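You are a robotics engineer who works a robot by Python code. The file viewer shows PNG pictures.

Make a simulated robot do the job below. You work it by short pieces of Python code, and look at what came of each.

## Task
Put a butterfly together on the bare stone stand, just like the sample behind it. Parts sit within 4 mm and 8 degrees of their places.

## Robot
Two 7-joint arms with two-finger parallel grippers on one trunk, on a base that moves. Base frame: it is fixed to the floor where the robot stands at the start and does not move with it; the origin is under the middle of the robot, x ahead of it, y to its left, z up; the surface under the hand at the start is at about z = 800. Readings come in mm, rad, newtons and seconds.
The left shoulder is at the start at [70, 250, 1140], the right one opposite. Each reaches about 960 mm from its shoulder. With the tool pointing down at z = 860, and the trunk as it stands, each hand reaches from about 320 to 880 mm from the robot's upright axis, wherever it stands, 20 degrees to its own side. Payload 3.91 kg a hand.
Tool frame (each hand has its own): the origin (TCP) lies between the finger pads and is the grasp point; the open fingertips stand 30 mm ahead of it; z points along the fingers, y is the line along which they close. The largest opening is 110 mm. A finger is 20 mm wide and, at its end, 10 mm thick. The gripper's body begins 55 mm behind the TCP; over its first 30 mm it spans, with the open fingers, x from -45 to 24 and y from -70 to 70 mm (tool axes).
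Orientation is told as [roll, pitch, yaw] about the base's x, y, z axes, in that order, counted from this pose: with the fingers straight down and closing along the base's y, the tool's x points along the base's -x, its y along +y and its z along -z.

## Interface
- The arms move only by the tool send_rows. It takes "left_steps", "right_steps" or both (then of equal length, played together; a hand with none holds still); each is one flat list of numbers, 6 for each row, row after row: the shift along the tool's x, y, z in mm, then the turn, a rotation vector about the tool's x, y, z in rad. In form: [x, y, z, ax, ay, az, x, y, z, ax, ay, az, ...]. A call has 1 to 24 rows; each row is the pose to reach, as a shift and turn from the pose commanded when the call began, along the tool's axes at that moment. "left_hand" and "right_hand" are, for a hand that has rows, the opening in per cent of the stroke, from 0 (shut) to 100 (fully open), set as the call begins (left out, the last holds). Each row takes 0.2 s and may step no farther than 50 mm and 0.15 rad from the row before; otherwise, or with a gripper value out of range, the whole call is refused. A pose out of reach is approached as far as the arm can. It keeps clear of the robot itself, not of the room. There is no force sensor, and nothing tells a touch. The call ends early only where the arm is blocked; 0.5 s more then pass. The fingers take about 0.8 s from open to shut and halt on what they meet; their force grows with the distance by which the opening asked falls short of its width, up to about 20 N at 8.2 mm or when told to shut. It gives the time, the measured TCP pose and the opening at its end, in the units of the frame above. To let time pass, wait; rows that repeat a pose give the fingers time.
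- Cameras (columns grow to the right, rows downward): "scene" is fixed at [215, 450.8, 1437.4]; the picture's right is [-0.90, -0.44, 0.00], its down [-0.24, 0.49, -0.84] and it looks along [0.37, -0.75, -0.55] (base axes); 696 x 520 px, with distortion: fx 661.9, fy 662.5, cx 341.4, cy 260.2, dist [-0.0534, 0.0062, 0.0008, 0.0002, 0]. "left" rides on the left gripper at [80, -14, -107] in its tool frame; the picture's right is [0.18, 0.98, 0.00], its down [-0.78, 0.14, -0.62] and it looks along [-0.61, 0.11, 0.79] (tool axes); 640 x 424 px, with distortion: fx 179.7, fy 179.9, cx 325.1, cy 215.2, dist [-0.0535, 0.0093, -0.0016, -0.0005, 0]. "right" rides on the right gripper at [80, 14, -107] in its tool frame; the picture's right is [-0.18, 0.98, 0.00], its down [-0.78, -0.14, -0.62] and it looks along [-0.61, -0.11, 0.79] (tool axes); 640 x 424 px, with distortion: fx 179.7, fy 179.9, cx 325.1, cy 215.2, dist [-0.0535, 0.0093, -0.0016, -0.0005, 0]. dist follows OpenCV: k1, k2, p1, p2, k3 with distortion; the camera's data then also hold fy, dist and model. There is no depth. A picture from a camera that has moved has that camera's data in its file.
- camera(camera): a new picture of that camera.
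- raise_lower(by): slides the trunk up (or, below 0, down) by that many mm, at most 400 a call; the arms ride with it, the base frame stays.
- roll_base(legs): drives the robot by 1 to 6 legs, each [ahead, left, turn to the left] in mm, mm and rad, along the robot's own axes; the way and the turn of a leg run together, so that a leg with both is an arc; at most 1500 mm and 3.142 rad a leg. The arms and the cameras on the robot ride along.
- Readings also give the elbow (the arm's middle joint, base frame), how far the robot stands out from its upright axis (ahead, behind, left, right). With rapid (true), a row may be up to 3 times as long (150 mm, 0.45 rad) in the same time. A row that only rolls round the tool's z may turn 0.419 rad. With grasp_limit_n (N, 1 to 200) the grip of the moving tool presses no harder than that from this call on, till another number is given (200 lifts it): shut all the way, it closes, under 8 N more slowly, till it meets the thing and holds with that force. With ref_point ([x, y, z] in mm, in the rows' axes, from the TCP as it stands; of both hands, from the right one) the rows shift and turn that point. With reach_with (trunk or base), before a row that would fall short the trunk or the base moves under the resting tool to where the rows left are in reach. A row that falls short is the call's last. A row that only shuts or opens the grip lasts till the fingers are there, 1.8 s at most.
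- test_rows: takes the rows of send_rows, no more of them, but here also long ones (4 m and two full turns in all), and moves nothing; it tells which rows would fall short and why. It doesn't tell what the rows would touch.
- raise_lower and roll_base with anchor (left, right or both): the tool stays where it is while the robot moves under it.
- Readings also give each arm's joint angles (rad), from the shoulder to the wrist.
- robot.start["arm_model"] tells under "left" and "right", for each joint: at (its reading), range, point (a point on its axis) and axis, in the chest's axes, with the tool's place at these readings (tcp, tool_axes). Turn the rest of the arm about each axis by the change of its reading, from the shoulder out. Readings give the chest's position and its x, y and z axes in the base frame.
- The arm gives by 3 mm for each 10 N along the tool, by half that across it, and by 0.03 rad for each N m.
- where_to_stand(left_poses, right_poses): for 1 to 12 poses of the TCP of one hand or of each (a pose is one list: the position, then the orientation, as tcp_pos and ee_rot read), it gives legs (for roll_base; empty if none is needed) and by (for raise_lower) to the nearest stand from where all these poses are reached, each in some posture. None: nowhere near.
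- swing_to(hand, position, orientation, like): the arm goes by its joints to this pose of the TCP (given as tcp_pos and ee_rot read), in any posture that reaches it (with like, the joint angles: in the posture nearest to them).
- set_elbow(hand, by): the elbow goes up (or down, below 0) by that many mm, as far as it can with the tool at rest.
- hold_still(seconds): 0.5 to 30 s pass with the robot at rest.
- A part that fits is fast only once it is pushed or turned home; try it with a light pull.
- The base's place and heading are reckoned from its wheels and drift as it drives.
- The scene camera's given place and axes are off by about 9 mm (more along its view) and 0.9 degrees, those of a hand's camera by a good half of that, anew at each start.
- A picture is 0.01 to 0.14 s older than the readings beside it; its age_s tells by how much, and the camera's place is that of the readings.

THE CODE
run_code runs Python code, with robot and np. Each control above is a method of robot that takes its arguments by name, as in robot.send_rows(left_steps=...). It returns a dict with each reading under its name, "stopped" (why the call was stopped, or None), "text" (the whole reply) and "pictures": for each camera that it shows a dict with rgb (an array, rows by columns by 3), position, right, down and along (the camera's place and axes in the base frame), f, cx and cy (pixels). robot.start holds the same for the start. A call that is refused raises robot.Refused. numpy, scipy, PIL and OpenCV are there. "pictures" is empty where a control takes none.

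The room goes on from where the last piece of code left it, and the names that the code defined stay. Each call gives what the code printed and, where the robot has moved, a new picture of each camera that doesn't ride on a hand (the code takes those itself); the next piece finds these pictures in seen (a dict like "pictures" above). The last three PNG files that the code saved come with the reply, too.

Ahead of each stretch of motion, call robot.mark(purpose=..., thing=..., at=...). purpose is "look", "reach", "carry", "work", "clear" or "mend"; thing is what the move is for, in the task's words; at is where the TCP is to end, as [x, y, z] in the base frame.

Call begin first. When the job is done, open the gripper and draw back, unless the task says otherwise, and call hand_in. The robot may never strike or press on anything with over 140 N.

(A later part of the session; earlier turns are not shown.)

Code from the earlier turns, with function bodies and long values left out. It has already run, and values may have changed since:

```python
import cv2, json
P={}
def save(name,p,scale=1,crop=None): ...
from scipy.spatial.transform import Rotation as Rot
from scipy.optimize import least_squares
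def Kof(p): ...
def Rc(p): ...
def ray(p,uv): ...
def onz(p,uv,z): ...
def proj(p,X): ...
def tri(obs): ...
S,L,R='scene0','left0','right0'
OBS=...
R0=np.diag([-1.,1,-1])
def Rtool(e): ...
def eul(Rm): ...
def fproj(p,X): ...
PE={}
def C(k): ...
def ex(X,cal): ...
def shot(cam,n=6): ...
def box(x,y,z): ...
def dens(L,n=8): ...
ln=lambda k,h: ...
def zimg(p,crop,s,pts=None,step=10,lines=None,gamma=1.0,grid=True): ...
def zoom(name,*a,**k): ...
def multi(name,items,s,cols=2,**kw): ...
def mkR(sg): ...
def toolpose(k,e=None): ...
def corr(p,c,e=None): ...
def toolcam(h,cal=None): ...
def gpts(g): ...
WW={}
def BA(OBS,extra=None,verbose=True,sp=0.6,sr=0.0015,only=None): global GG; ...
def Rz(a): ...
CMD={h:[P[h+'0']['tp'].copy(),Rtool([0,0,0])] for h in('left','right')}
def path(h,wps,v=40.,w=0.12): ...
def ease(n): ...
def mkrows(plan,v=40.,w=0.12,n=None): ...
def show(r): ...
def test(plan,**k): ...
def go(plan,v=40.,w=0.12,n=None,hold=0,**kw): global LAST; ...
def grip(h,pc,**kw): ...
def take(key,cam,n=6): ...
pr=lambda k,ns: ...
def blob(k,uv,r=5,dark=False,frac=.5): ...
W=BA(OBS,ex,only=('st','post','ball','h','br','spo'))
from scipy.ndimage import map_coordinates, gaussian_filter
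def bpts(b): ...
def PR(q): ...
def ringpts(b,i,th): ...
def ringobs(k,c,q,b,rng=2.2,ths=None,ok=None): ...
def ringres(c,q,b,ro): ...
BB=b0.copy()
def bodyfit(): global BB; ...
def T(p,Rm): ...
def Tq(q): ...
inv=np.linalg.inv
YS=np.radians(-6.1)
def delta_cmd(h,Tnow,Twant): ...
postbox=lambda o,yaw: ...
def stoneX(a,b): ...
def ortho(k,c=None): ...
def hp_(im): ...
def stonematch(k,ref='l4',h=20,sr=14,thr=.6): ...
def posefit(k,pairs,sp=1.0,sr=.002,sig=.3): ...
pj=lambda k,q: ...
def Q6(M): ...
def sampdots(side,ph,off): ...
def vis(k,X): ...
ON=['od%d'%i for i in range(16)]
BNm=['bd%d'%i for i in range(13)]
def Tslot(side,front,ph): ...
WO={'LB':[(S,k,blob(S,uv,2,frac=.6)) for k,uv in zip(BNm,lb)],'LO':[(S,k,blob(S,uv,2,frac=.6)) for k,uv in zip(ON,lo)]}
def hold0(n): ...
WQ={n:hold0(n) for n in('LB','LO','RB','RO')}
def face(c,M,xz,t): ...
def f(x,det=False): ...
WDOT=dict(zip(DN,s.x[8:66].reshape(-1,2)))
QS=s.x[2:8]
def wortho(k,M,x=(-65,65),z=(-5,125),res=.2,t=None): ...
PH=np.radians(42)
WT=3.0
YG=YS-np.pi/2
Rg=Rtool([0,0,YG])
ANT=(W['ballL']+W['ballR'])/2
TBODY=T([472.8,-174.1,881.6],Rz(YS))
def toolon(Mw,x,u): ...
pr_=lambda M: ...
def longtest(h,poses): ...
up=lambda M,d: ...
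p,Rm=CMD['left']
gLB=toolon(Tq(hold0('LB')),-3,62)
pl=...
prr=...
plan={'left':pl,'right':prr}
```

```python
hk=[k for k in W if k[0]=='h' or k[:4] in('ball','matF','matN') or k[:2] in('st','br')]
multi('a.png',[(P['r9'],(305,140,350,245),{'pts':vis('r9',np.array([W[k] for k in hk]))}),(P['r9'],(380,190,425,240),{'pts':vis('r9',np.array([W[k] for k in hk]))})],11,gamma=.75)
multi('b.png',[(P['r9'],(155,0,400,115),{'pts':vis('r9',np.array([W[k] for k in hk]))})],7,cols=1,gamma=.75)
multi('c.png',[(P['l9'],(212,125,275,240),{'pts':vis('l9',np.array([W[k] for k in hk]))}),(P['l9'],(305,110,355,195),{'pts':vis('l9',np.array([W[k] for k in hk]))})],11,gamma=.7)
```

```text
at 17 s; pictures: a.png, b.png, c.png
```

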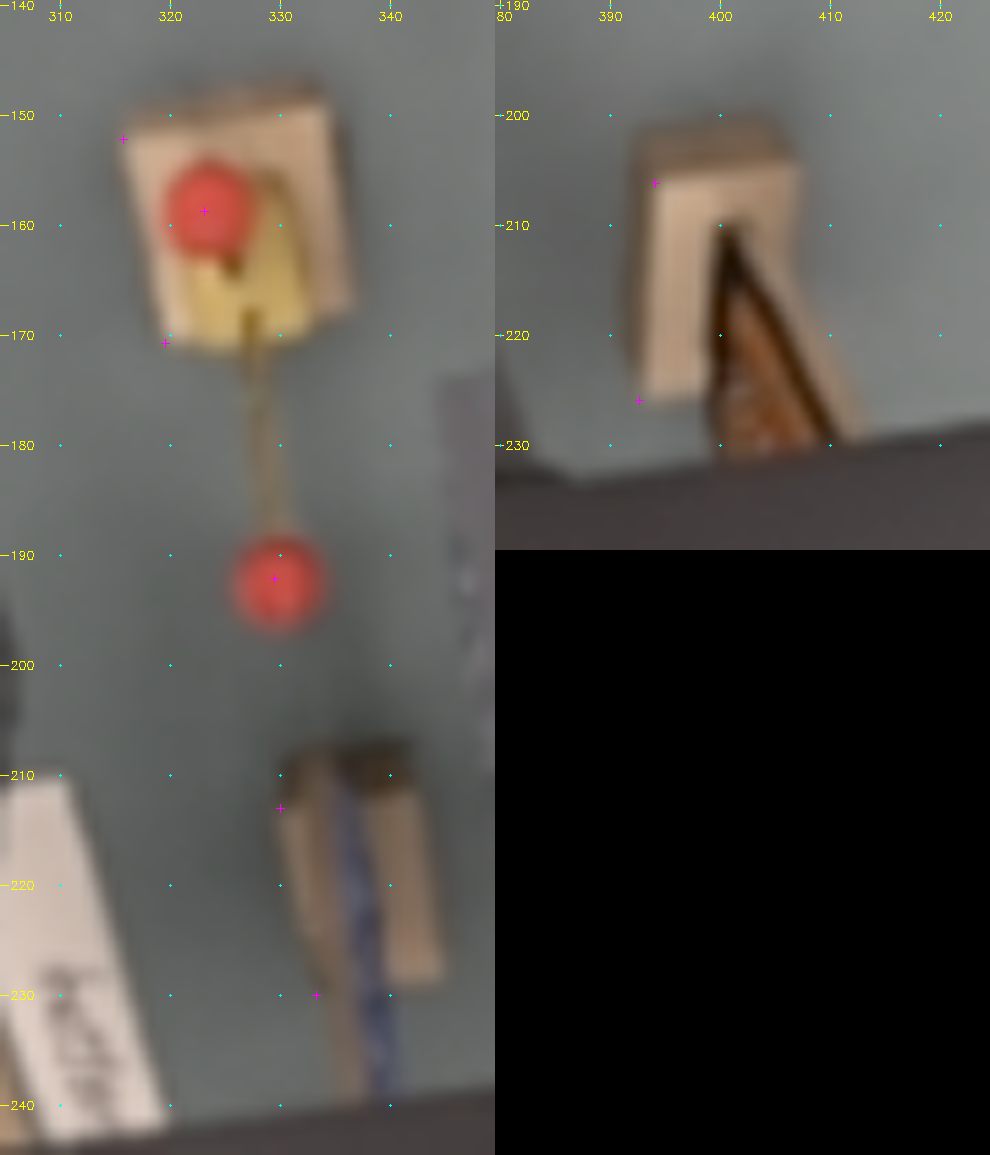

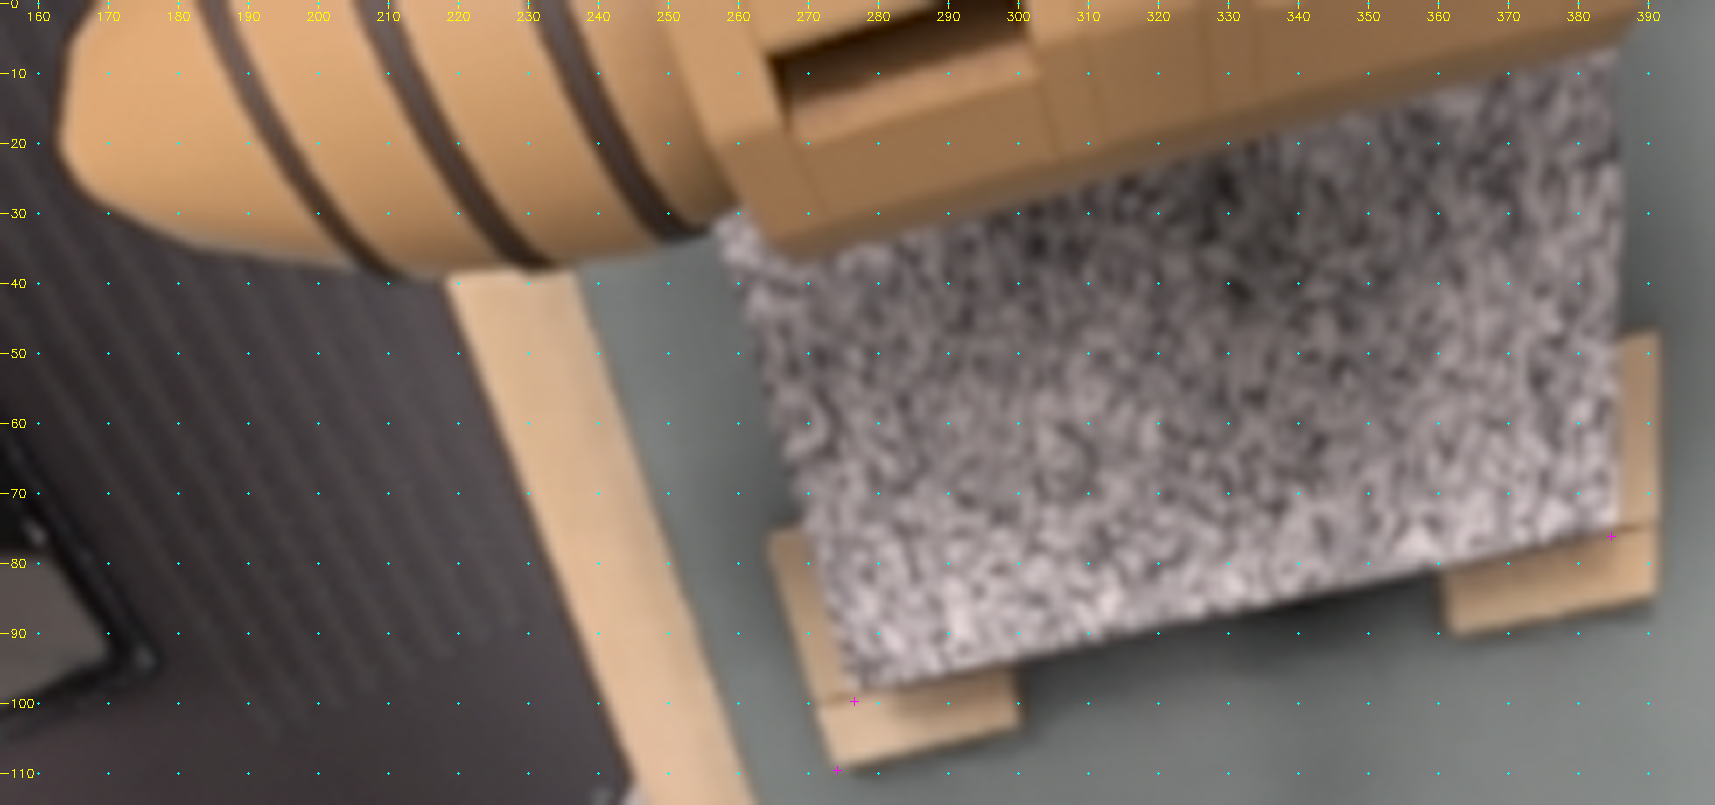

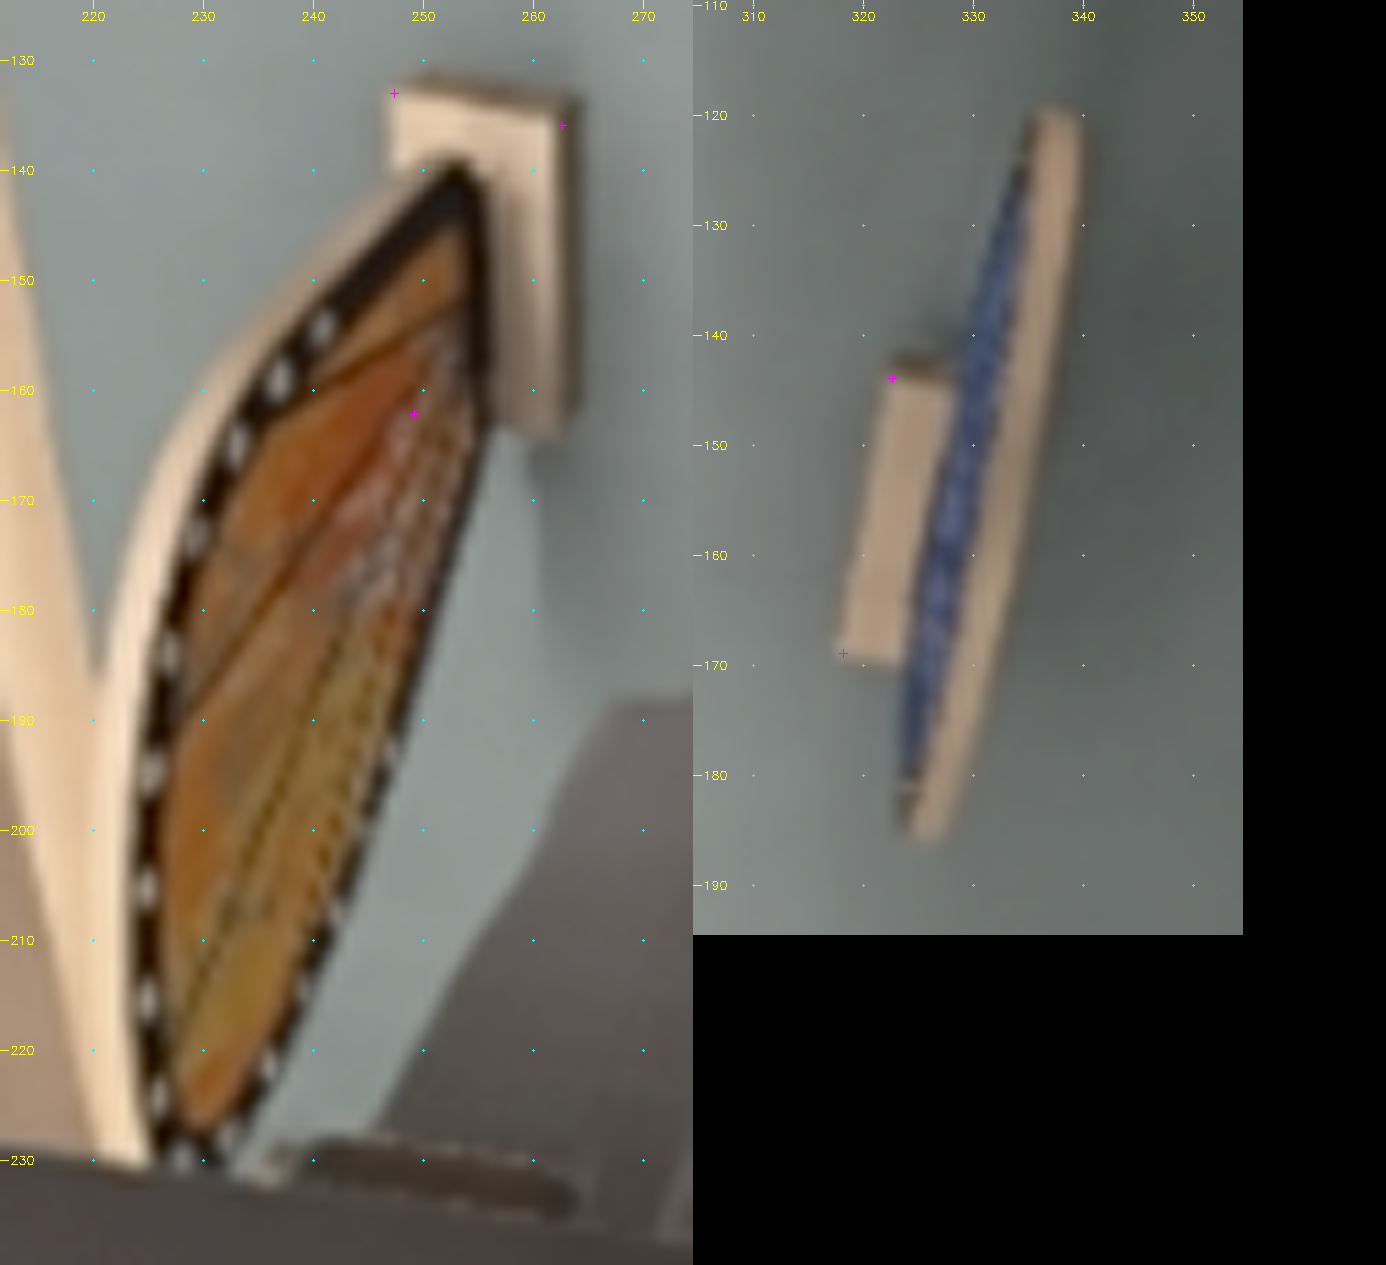

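```python
def redblob(k,uv,r=8):
    im=P[k]['rgb'].astype(float); u,v=int(round(uv[0])),int(round(uv[1])); a=im[v-r:v+r+1,u-r:u+r+1]
    g=cv2.resize(a[...,0]-1.45*a[...,1],None,fx=4,fy=4,interpolation=cv2.INTER_CUBIC); t=.35*g.max()+.1*np.median(g)
    n,lab=cv2.connectedComponents((g>t).astype(np.uint8)); iy,ix=np.unravel_index(gaussian_filter(g,4).argmax(),g.shape); yy,xx=np.nonzero(lab==lab[iy,ix])
    return ((xx.mean()+.5)/4-.5+u-r,(yy.mean()+.5)/4-.5+v-r)
for n,uv in dict(ballL=(323.5,158.7),ballR=(329.8,192.6),hA_NL=(316,152),hA_NR=(319.7,170.8),hRO_NL=(393.8,205.8),hRO_NR=(393,225.9),hRB_NL=(330,213),stNR=(276.5,98.5),stFR=(385.5,75.3),brNR=(274,109.4)).items(): OBS[n]['r9']=uv
for n,uv in dict(hLO_NL=(246.8,132.8),hLO_FL=(262.4,135),hLB_NL=(322.4,143.8),hLB_NR=(317.8,169)).items(): OBS[n]['l9']=uv
for n in('ballL','ballR'):
    for k in OBS[n]:
        b=redblob(k,OBS[n][k],6 if k in(S,R) else 9); print(n,k,np.round(np.array(b)-OBS[n][k],2)); OBS[n][k]=b
tx={}
for k in('l5','r9','l1',S,R):
    m=stonematch(k,thr=.62 if k not in(S,R) else .5); print(k,len(m),np.median([a[3] for a in m],0) if m else '')
    for X,uv,sc,d in m:
        if np.linalg.norm(d-np.median([a[3] for a in m],0))<.7: tx.setdefault(tuple(X.round(3)),{})[k]=tuple(uv)
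keys=sorted(tx,key=lambda X:-len(tx[X]))[:60]; keys=[keys[i] for i in range(0,len(keys),3)]
for i,X in enumerate(keys):
    OBS['tx%d'%i]=dict(tx[X],l4=tuple(fproj(C('l4'),np.array(X))[0])); WW['tx%d'%i]=np.array(X)
def ex(X,cal):
    z=[X[k][2] for k in ('matFR','matNR','matFL')]; r=list((z-np.mean(z))/0.3)
    z=[X[k][2] for k in X if k in('stFL','stFR','stNR','stNL') or k[:2]=='tx']; r+=list((z-np.mean(z))/0.2)
    z=[X[k][2] for k in X if k[0]=='h']; r+=list((z-np.mean(z))/0.3)
    return r
for k in [k for k in OBS if k[:2]=='od' or k in('bd1','bd2','bd4','bd5','bd7','bd8','bd10','bd11')]: OBS.pop(k)
W=BA(OBS,ex,only=('st','post','ball','h'),sp=.8)
```

```text
ballL scene0 [0.09 0.09]
ballL right0 [-0.21 -0.  ]
ballL l4 [ 0.03 -0.19]
ballL r9 [0.14 0.08]
ballR scene0 [-0.02 -0.01]
ballR right0 [-0.32 -0.59]
ballR l4 [0.07 0.14]
ballR r9 [ 0.09 -0.15]
l5 26 [0.021 0.015 0.   ]
r9 44 [0.065 1.278 0.   ]
l1 25 [-1.371 -1.154  0.   ]
scene0 93 [ 0.34  -1.317  0.   ]
right0 94 [0.495 1.552 0.   ]
cost 87.3 dof 350
{'scene': array([-4.208,  7.502, -3.188,  0.   , -0.006, -0.002]), 'left': array([ 1.146,  2.854,  4.681,  0.007, -0.012, -0.01 ]), 'right': array([ 1.311,  3.104,  2.495, -0.001, -0.003,  0.007])} 
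sd [1.401 1.288 1.434 0.001 0.002 0.001 0.153 0.404 0.604 0.002 0.001 0.001 0.196 0.41  0.608 0.002 0.001 0.001] 
g [  9.505  55.524  29.989  23.392 -63.994  45.524  25.02   24.643   6.39  -87.844]
l1 [-0.3  0.5  0.3] [0.2 0.4 0.2]
l4 [ 0.1 -0.1  1.2] [-1.   0.1  0. ]
l5 [ 0.1 -0.1 -0.2] [-0.1 -0.1  0.4]
l9 [ 0.2 -0.3 -0. ] [-0.1 -0.1  0.2]
left0 [-0.2 -0.3  0.2] [-0.6  0.9  0.2]
r9 [-0.2 -0.1 -0.5] [-0.5 -0.1 -0. ]
right0 [ 0.2  0.1 -0.7] [ 0.3 -0.2 -1.1]
stFL [ 526.5 -129.4  829.7] [0.4 0.5 0.8] {'scene0': [-1.0, -0.8], 'left0': [0.1, 0.0], 'right0': [0.4, -0.6], 'l1': [-0.3, 0.1]}
stFR [ 516.2 -228.5  829.5] [0.4 0.5 0.8] {'scene0': [-0.3, -0.4], 'left0': [0.1, 0.1], 'right0': [-0.4, 0.3], 'l1': [-1.5, -0.0], 'l4': [-0.1, 0.2], 'r9': [0.1, -0.5]}
stNR [ 417.7 -217.7  829.6] [0.5 0.5 0.8] {'scene0': [-0.6, -0.7], 'right0': [1.5, 0.4], 'l4': [-0.6, -0.0], 'r9': [-0.4, 0.0]}
stNL [ 428.1 -120.5  829.7] [0.6 0.6 0.8] {'scene0': [-0.1, -0.5], 'right0': [0.3, -0.2]}
post [ 472.6 -173.8  879.8] [0.5 0.5 0.9] {'scene0': [0.0, -0.1], 'right0': [-0.0, 0.1], 'l4': [0.1, -0.1]}
ballL [ 446.4 -273.6  861.6] [0.5 0.6 0.9] {'scene0': [-0.0, -0.1], 'right0': [-0.2, -0.1], 'l4': [-0.0, 0.1], 'r9': [-0.1, -0.1]}
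ballR [ 442.3 -309.3  861.6] [0.5 0.6 0.9] {'scene0': [-0.1, -0.1], 'right0': [-0.1, 0.2], 'l4': [-0.1, -0.1], 'r9': [-0.0, -0.2]}
hLB_NR [559.6  17.8 819.4] [0.5 0.5 0.8] {'scene0': [0.2, -0.5], 'left0': [0.1, -0.3], 'right0': [0.8, 0.8], 'l4': [0.0, 0.1], 'l9': [0.1, -0.1]}
hLB_NL [563.2  50.4 819.7] [0.5 0.5 0.8] {'scene0': [0.1, 0.2], 'left0': [-0.3, 0.0], 'right0': [-0.1, 0.4], 'l4': [0.2, -0.1], 'l9': [-0.0, -0.1]}
hLO_NL [473.7  56.6 819.9] [0.5 0.5 0.8] {'scene0': [0.3, 0.5], 'left0': [-0.2, 0.1], 'right0': [0.0, 0.1], 'l4': [-0.2, 0.1], 'l9': [0.1, -0.1]}
hLO_FL [491.6  54.7 819.7] [0.5 0.6 0.8] {'scene0': [-0.3, 0.5], 'left0': [-0.1, -0.1], 'l9': [-0.1, 0.4]}
hLO_NR [469.7  20.4 819.7] [0.5 0.6 0.8] {'scene0': [0.0, 0.0], 'right0': [-0.0, 0.3], 'l4': [0.1, -0.1]}
hRO_NL [ 516.  -379.7  820. ] [0.5 0.7 0.8] {'scene0': [0.3, 0.6], 'right0': [-0.3, 0.2], 'l1': [0.2, -0.2], 'l4': [0.2, -0.4], 'r9': [0.4, 0.3]}
hRO_NR [ 512.  -416.8  819.6] [0.6 0.8 0.8] {'scene0': [-0.2, -0.0], 'right0': [0.1, 0.2], 'l1': [0.0, -0.2], 'l4': [-0.3, 0.1], 'r9': [-0.1, 0.0]}
hRB_NL [ 427.6 -365.9  819.7] [0.5 0.7 0.8] {'scene0': [1.2, -0.0], 'right0': [0.0, 0.1], 'l4': [0.2, 0.2], 'r9': [0.1, 0.0]}
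hRB_NR [ 423.5 -398.9  819.6] [0.6 0.8 0.8] {'scene0': [0.1, 0.2], 'right0': [0.3, 0.1], 'l4': [-0.2, 0.1]}
hA_NL [ 435.6 -278.4  819.6] [0.5 0.5 0.8] {'scene0': [0.6, -0.1], 'right0': [0.2, 0.2], 'l4': [0.0, 0.3], 'r9': [-0.1, -0.0]}
hA_NR [ 432.8 -301.1  819.5] [0.5 0.6 0.8] {'scene0': [-0.1, -0.3], 'right0': [0.4, 0.2], 'l4': [-0.2, -0.2], 'r9': [-0.0, -0.2]}
at 17 s; pictures: none, as the robot has not moved
```

```python
ZS=np.mean([W[k][2] for k in W if k[:2]=='tx']); POST=W['post'].copy(); print(ZS)
for k in('r4','r5','r8'): P[k]['tp']=P[R]['tp']; P[k]['tR']=P[R]['tR']; PE[k]=PE[R]
for k in('l6','l8'): posefit(k,stonematch(k))
def fitbody(q0,views,pts={},ok={},rng=2.2):
    q=q0.copy(); cams={k:C(k) for k in set(views)|set(pts)}; bp=bpts(BB)
    for it in range(3):
        RO={k:[o for o in ringobs(k,cams[k],q,BB,ok=ok.get(k)) if 1<o[2][1]<420] for k in views}
        def parts(q):
            d={k:ringres(cams[k],q,BB,RO[k])/.5 for k in views}
            for k,o in pts.items(): d[k+'p']=((fproj(cams[k],np.array([bp[j] for j in o])@PR(q).T+q[:3])-np.array(list(o.values())))/.35).ravel()
            return d
        s=least_squares(lambda x:np.concatenate(list(parts(x).values())+[(x-q0)/[3,3,3,.02,.02,.02]]),q,loss='soft_l1',x_scale='jac'); q=s.x
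    print('body',q.round(4),{k:(len(v),round(float(v.mean()*.5),2),round(float(v.std()*.5),2)) for k,v in parts(q).items() if len(v)}); return q
multi('a.png',[(P['s9'],(332,295,445,360))],14,cols=1,gamma=.7)
multi('b.png',[(P['l8'],(295,150,365,250),{'s':11}),(P['r8'],(430,70,500,190),{'s':9})],14,gamma=.7)
A0=(W['ballL']+W['ballR'])/2
cube=lambda o,yaw,hx,hy,z0,z1:[dens(g,3)@Rz(yaw).T+o for g in box((-hx,hx),(-hy,hy),(z0,z1))]
d=W['ballL']-W['ballR']; ya=np.arctan2(-d[0],d[1]); print(A0,np.degrees(ya))
cb=cube(A0,ya,5,6,-41,-29)
sb=np.array([46.14,0,54.3])@PR(QS).T+QS[:3]; cs=cube(sb,QS[5],5,6,-41,-29)
multi('c.png',[(P[k],(u-20,v-20,u+20,v+20),{'lines':[fproj(C(k),g) for g in c_]}) for k,u,v,c_ in((S,429,312,cb),(R,375,127,cb),('l4',178,112,cb),('r9',327,163,cb),(S,238,256,cs),(L,162,150,cs))],14,cols=3,gamma=.8)
```

```text
829.8255580212515
l6 n 24 rms 0.03 e [-0.09  0.22  0.37] [0.  0.  1.1] tool [ 472.7  -173.57  899.38] [-0.008  0.006 -0.102] true-cmd [-0.98  0.56  2.62]
l8 n 26 rms 0.03 e [0.16 0.97 0.94] [ 0.  -0.2  1.1] tool [ 472.09 -173.17  899.11] [ 0.     0.011 -0.102] true-cmd [-1.29  0.97  1.15]
[ 444.326 -291.42   861.589] -6.4878947796829
at 17 s; pictures: a.png, b.png, c.png
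```

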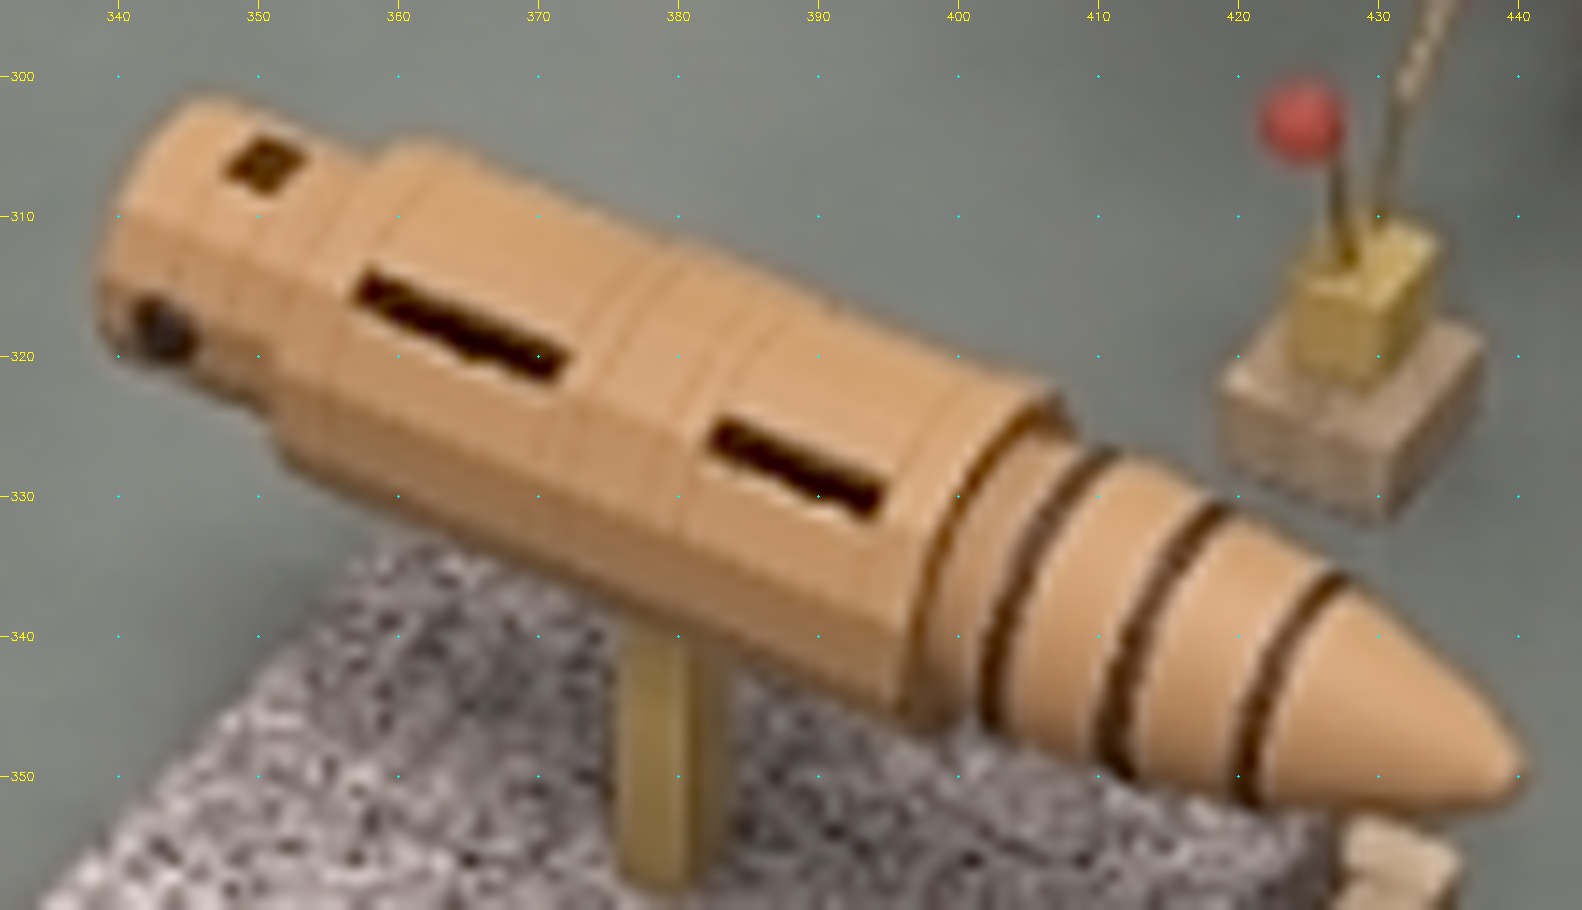

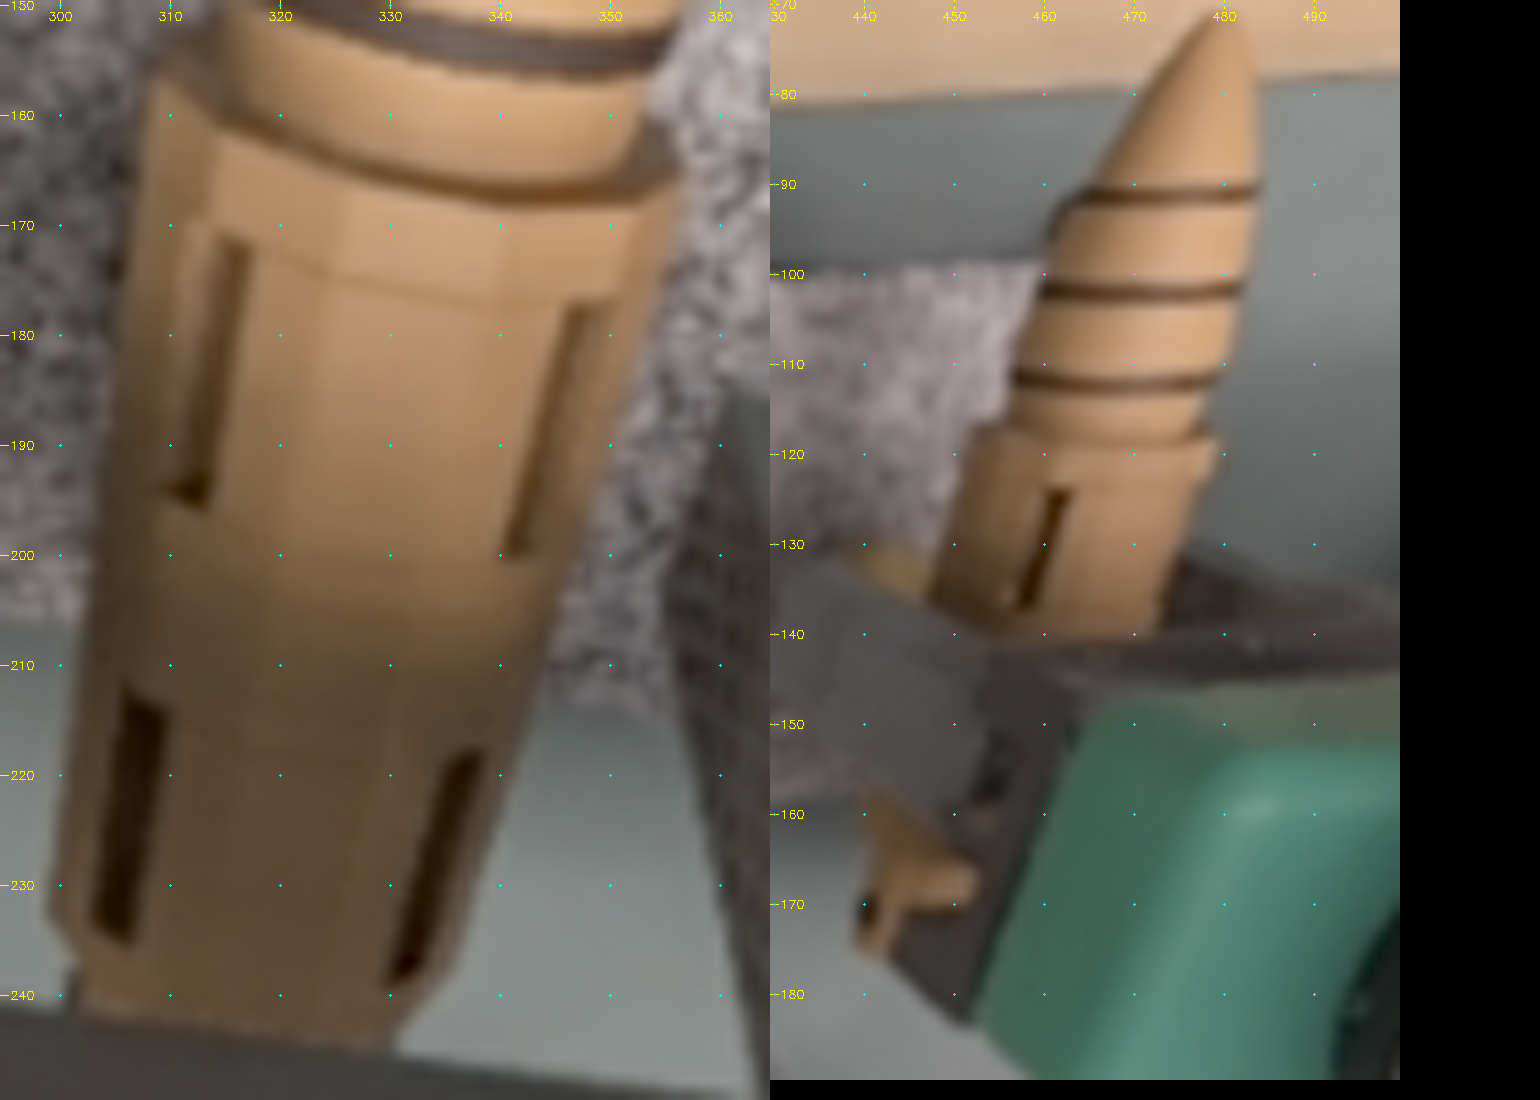

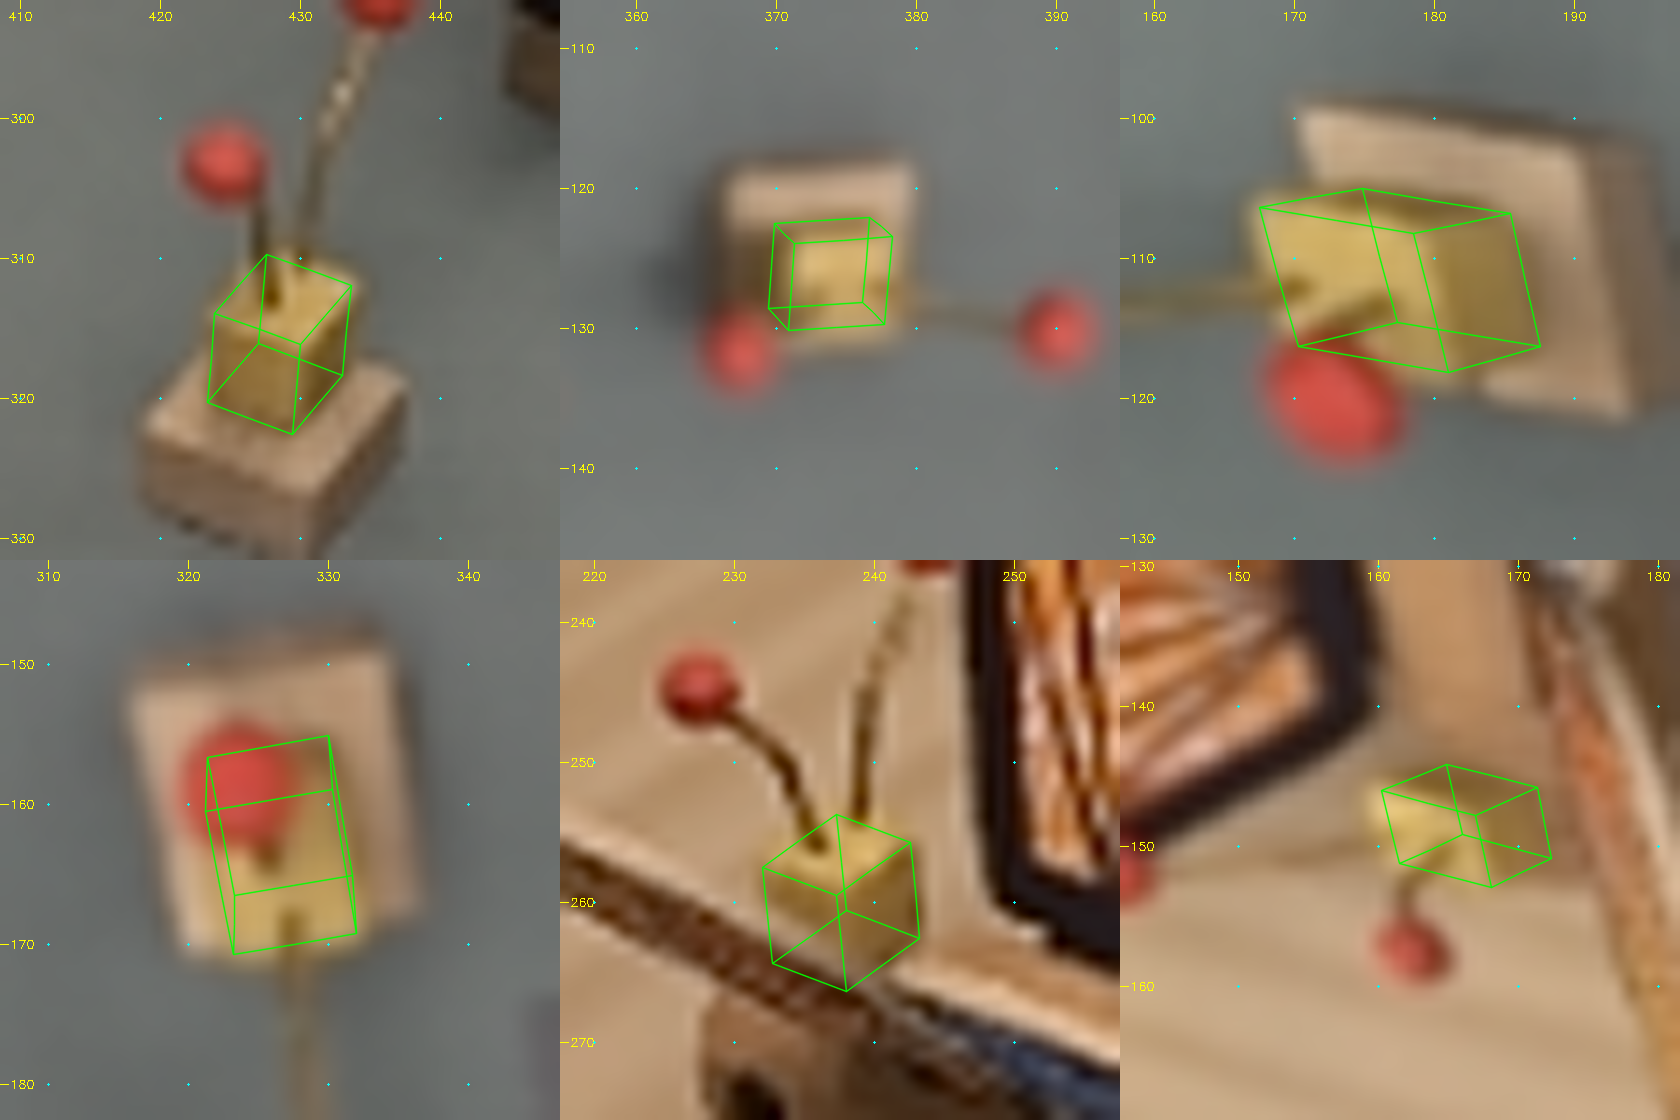

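```python
QB=fitbody(np.array([472.8,-173.9,882.3,0,-.01,YS]),['s9','l8','r8','r9'],
 {'s9':{'ant':(350.5,306.3),'eL':(343.3,318.3),'FLfi':(357.8,313.4),'FLfo':(356.6,316),'FLri':(372.5,319.6),'FLro':(371,322.2),'RLfi':(383,324),'RLfo':(381.8,326.6),'RLri':(395,329.3),'RLro':(393.7,332)},
  'l8':{'RRri':(317.7,171.8),'RRfi':(313.4,196.3),'RLri':(345.9,176.8),'RLfi':(340.2,200.3),'FRro':(306,211.8),'FRri':(310,214),'FRfi':(306.5,235.5),'FRfo':(303,233.7),'FLri':(335.2,218.3),'FLro':(338.8,217.6),'FLfi':(329.5,239.2),'FLfo':(332.7,238.6)}})
bp=bpts(BB)
multi('a.png',[(P['r9'],(240,0,340,40),{'pts':vis('r9',np.array([bp[k] for k in bp if k[:2]=='RR'])@PR(QB).T+QB[:3])})],14,cols=1,gamma=.7)
c=C('r9'); M=Tq(QB)@Tslot(-1,0,PH)
for uv in[(264,7.5),(267.5,16.5),(268.8,20),(302.8,10),(301.5,5.5)]:
    o,d=ray(c,uv); o=(o-M[:3,3])@M[:3,:3]; d=d@M[:3,:3]; print(uv,[(o+d*(u-o[2])/d[2]).round(2) for u in(17.3,15.3)])
```

```text
body [ 472.852 -173.914  883.04    -0.011   -0.018   -0.106] {'s9': (36, 0.03, 0.2), 'l8': (36, -0.07, 0.19), 'r8': (36, 0.45, 0.1), 'r9': (21, -0.3, 0.21), 's9p': (20, 0.02, 0.39), 'l8p': (24, -0.03, 0.4)}
(264, 7.5) [array([-8.74,  2.15, 17.3 ]), array([-9.18,  1.16, 15.3 ])]
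(267.5, 16.5) [array([-8.67, -1.44, 17.3 ]), array([-9.11, -2.49, 15.3 ])]
(268.8, 20) [array([-8.66, -2.91, 17.3 ]), array([-9.11, -3.98, 15.3 ])]
(302.8, 10) [array([ 9.24, -2.85, 17.3 ]), array([ 9.11, -3.92, 15.3 ])]
(301.5, 5.5) [array([ 9.08, -1.06, 17.3 ]), array([ 8.95, -2.1 , 15.3 ])]
at 17 s; pictures: a.png
```

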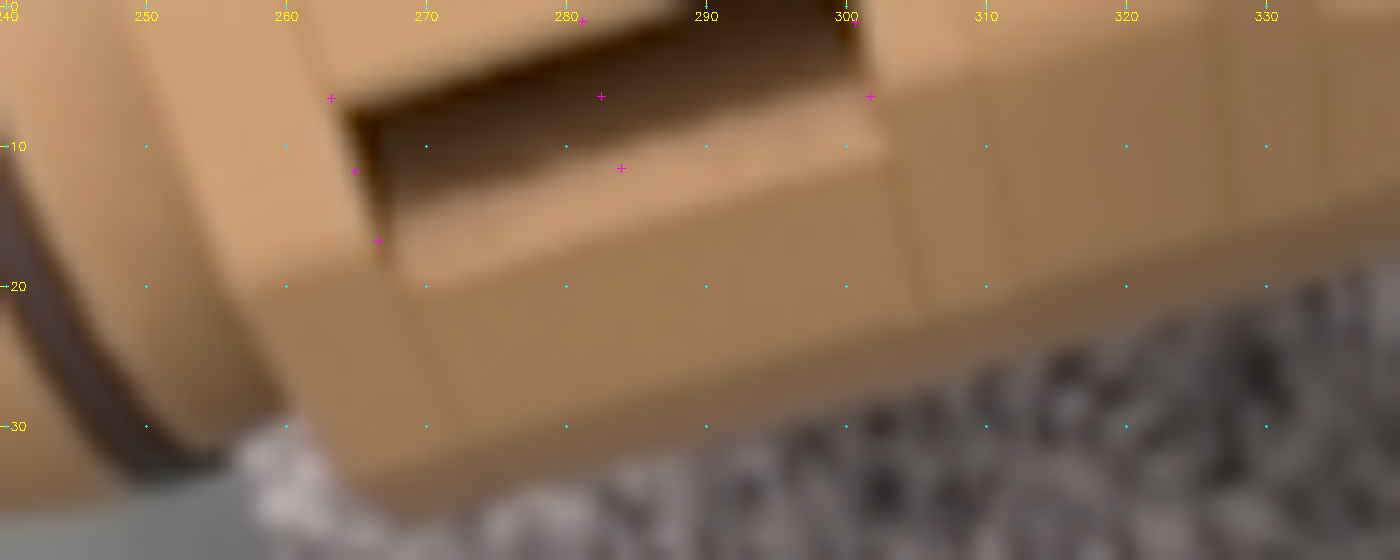

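```python
from scipy.interpolate import splprep, splev
def outline(kind,off=3.2):
    A=np.array([WDOT[k] for k in (ON if kind=='O' else BNm)]); tck,_=splprep(A.T,s=1.5); u=np.linspace(0,1,80)
    p=np.array(splev(u,tck)).T; d=np.array(splev(u,tck,der=1)).T; d/=np.linalg.norm(d,axis=1,keepdims=True); n=d[:,::-1]*[1,-1]
    if ((p-p.mean(0))*n).sum()<0: n=-n
    p=p+off*n
    if kind=='O': return np.vstack([[[-10.8,20.3],[-15.5,20.3],[-16.8,45]],p,[[18.5,20.8],[10.8,20.3]]])
    return np.vstack([[[8.8,20.3],[12,20.3],[13.3,45]],p,[[-42,45],[-30,32],[-16,20.3],[-8.8,20.3]]])
OL={k:outline(k) for k in 'OB'}
def wl(k,M,kind,tab=6,sides=(1,-1)):
    h=10.8 if kind=='O' else 8.8; o=OL[kind]; o=np.vstack([o,[[o[-1,0],tab],[o[0,0],tab],o[0]]]); o=dens(o,3)
    return [vis(k,np.c_[o[:,0],np.full(len(o),s*WT/2),o[:,1]]@M[:3,:3].T+M[:3,3]) for s in sides]
def polyd(pl,uv):
    a,b=pl[:-1],pl[1:]; ab=b-a; t=np.clip(((uv-a)*ab).sum(1)/((ab*ab).sum(1)+1e-12),0,1); e=uv-(a+t[:,None]*ab); i=np.linalg.norm(e,axis=1).argmin()
    return np.linalg.norm(e[i])*np.sign(ab[i,0]*e[i,1]-ab[i,1]*e[i,0])
def dq(M,x): return M@T(x[:3],Rot.from_rotvec(x[3:]).as_matrix())
def fitwing(M0,kind,sig,dots=(),band=(),pts=(),piv=17.):
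    Pv=T([0,0,piv],np.eye(3)); mk=lambda x:dq(M0@Pv,x)@inv(Pv)
    cams={k:C(k) for k in {d[0] for d in dots}|{b[0] for b in band}|{p[0] for p in pts}}
    def parts(x):
        M=mk(x); a=[fproj(cams[k],face(cams[k],M,WDOT[n],WT))[0]-uv for k,n,uv in dots]; o=OL[kind][3:83]
        b=[polyd(fproj(cams[k],np.c_[o[:,0],np.zeros(len(o)),o[:,1]]@M[:3,:3].T+M[:3,3]),np.array(uv,float)) for k,uv in band]
        c=[fproj(cams[k],M[:3,:3]@X+M[:3,3])[0]-uv for k,X,uv in pts]
        return np.ravel(a),np.array(b),np.ravel(c)
    s=least_squares(lambda x:np.r_[x/sig,np.concatenate(parts(x))/.35],np.zeros(6),loss='soft_l1',x_scale='jac')
    a,b,c=parts(s.x); sd=np.sqrt(np.diag(np.linalg.inv(s.jac.T@s.jac)))
    print('dx',s.x,'sd',sd,'| dots',len(a)//2,np.abs(a).mean().round(2) if len(a) else '',np.abs(a).max().round(2) if len(a) else '','band',b.round(1),'pts',c.round(1)); return mk(s.x)
def autodots(k,M,kind,r=2,maxd=1.5,minc=25,skip=()):
    c=C(k); out=[]; g=P[k]['rgb'].astype(float).min(2)
    for n in (ON if kind=='O' else BNm):
        if n in skip: continue
        uv=fproj(c,face(c,M,WDOT[n],WT))[0]
        if not(r+2<uv[0]<g.shape[1]-r-2 and r+2<uv[1]<g.shape[0]-r-2): continue
        b=np.array(blob(k,uv,r,frac=.6)); u,v=b.round().astype(int)
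        if np.linalg.norm(b-uv)<maxd and g[v,u]-g[v-r:v+r+1,u-r:u+r+1].min()>minc: out.append((k,n,b))
    return out
SH=np.array([.7,.5,2,.04,.08,.02])
HM={n:Tq(hold0(n)) for n in WQ}
WM={}
WM['LB']=fitwing(HM['LB'],'B',SH,WO['LB'],[('l9',uv) for uv in[(337.4,123),(336.3,135),(333.6,152),(331.3,165),(328.5,177),(326.3,183.5)]])
lo9=[(241,154),(237,159.2),(233.3,165),(229.6,173),(227,183.8),(225.4,194.6),(225,205.3),(225,215.7),(226,224.5),(228,229.7),(232,228.5),(236.2,221.7),(239.2,214.3),(242,207),(244.7,199.7),(247,192.7)]
WM['LO']=fitwing(HM['LO'],'O',SH,WO['LO']+[('l9',n,uv) for n,uv in zip(ON,lo9)])
for n in WM: print(n,Q6(WM[n]))
multi('a.png',[(P[S],(192,395,255,465),{'lines':wl(S,WM['LB'],'B')}),(P['l9'],(305,110,355,195),{'lines':wl('l9',WM['LB'],'B')}),(P[S],(275,378,335,495),{'s':7,'lines':wl(S,WM['LO'],'O')}),(P['l9'],(212,125,275,240),{'s':7,'lines':wl('l9',WM['LO'],'O')})],8,cols=4,gamma=.7)
```

```text
dx [-1.118 -0.055  2.098  0.001 -0.064  0.   ] sd [0.508 0.431 0.349 0.006 0.008 0.006] | dots 13 0.14 1.04 band [-0.4 -0.1 -0.1  0.2  0.1 -0.1] pts []
dx [-0.449 -0.449  1.939 -0.013  0.066 -0.019] sd [0.339 0.369 0.237 0.005 0.004 0.004] | dots 32 0.43 1.96 band [] pts []
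LB [570.325  33.2   804.333   0.001  -0.064  -1.677]
LO [480.136  39.139 804.177  -0.014   0.066  -1.696]
at 17 s; pictures: none, as the robot has not moved
```

```python
multi('a.png',[(P[S],(192,395,255,465),{'lines':wl(S,WM['LB'],'B')}),(P['l9'],(305,110,355,195),{'lines':wl('l9',WM['LB'],'B')}),(P[S],(275,378,335,495),{'s':7,'lines':wl(S,WM['LO'],'O')}),(P['l9'],(212,125,275,240),{'s':7,'lines':wl('l9',WM['LO'],'O')})],7,cols=4,gamma=.7)
```

```text
at 17 s; pictures: a.png
```

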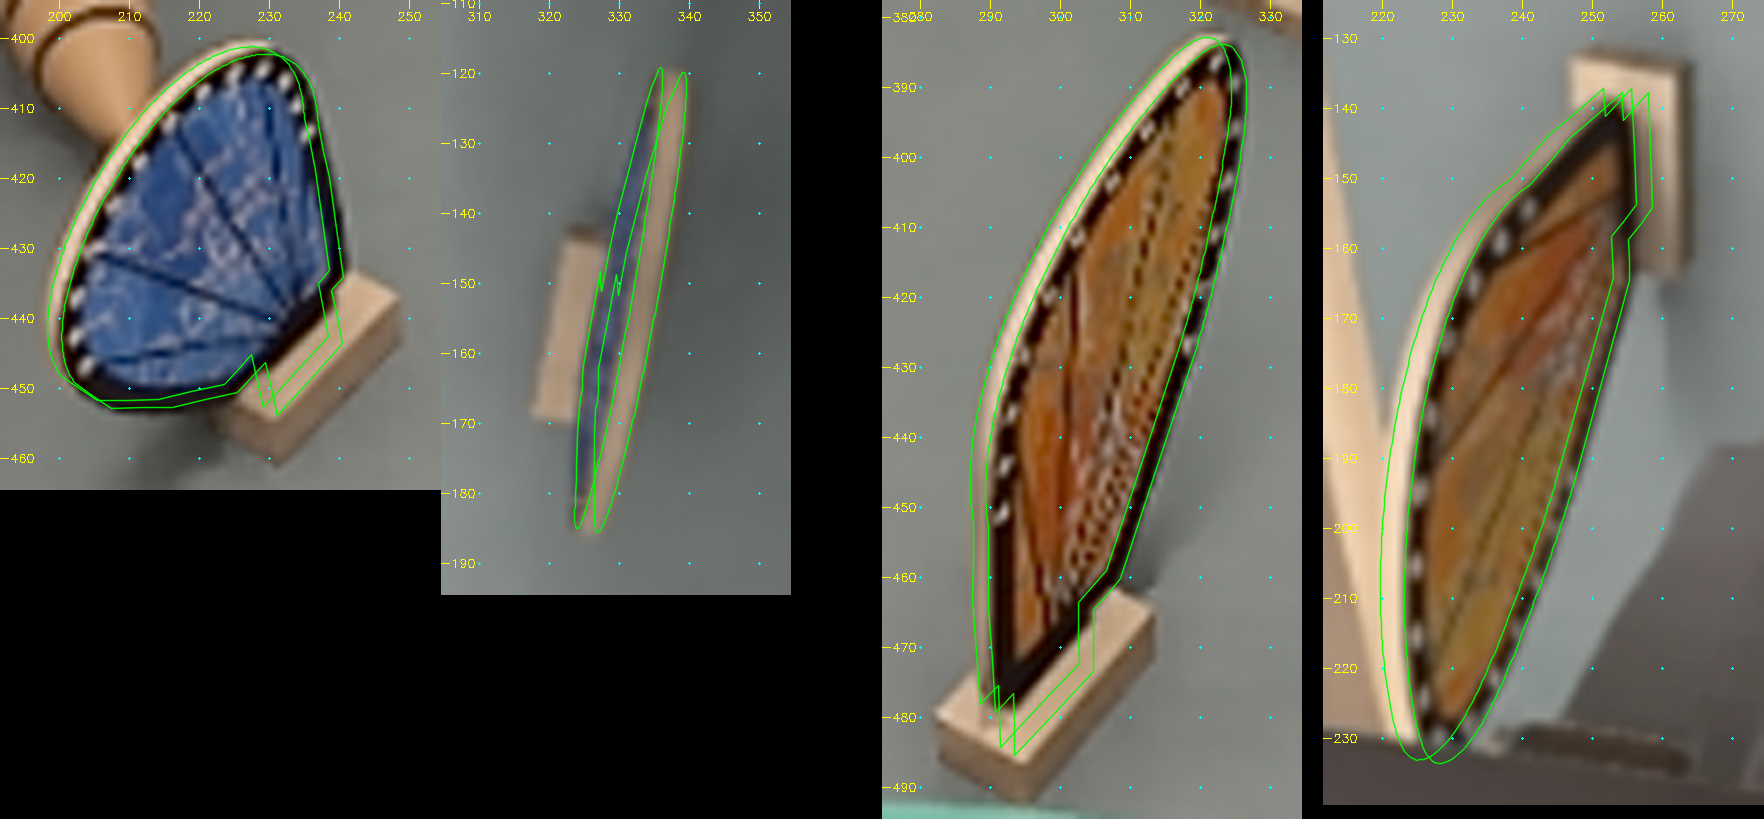

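```python
def TT(k): return T(*toolpose(k,PE.get(k)))
gl=delta_cmd('left',TT('l9'),toolon(WM['LB'],-2,62))
gr=delta_cmd('right',TT('r9'),T([A0[0],A0[1],853.2],Rtool([0,0,ya-np.pi/2])))
print(gl[0],eul(gl[1]),gr[0],eul(gr[1]))
r=go({'left':[(gl[0]+WM['LB'][:3,2]*45,gl[1]),gl],'right':[(gr[0]+[0,0,40],gr[1]),gr]},v=25,hold=1,left_hand=20,right_hand=24)
take('l10','left'); take('r10','right'); take('s10','scene')
multi('a.png',[(P['l10'],(280,90,380,250)),(P['r10'],(280,120,380,250))],7,gamma=.7)
multi('b.png',[(P['s10'],(180,350,280,470)),(P['s10'],(395,250,475,340))],8,gamma=.7)
```

```text
[573.203  37.601 865.396] [ 0.003 -0.066 -1.682] [ 446.125 -292.274  852.854] [ 0.    -0.005 -1.685]
t 18.3 stopped None
left [572.4  39.6 866. ] [0.0, -0.068, -1.677] w 21.6 | read-cmd [-0.8  2.   0.6] [-1.  3.  4.] q [1.367, 0.428, -1.518, 1.684, 1.407, -1.496, -0.428]
right [ 445.2 -291.5  854.1] [-0.006, -0.004, -1.686] w 26.2 | read-cmd [-0.9  0.8  1.2] [ 2.  6. -1.] q [0.937, 1.093, -1.121, 2.199, -1.868, 1.637, -0.424]
l10 cam-cmd [-2.8  1.4  0.5] read-cmd [-0.8  2.   0.6] [0.8 1.3 4.7]
r10 cam-cmd [-0.9  0.4  1.6] read-cmd [-0.9  0.8  1.2] [ 1.9  7.2 -2. ]
at 18 s; pictures: scene, a.png, b.png
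```

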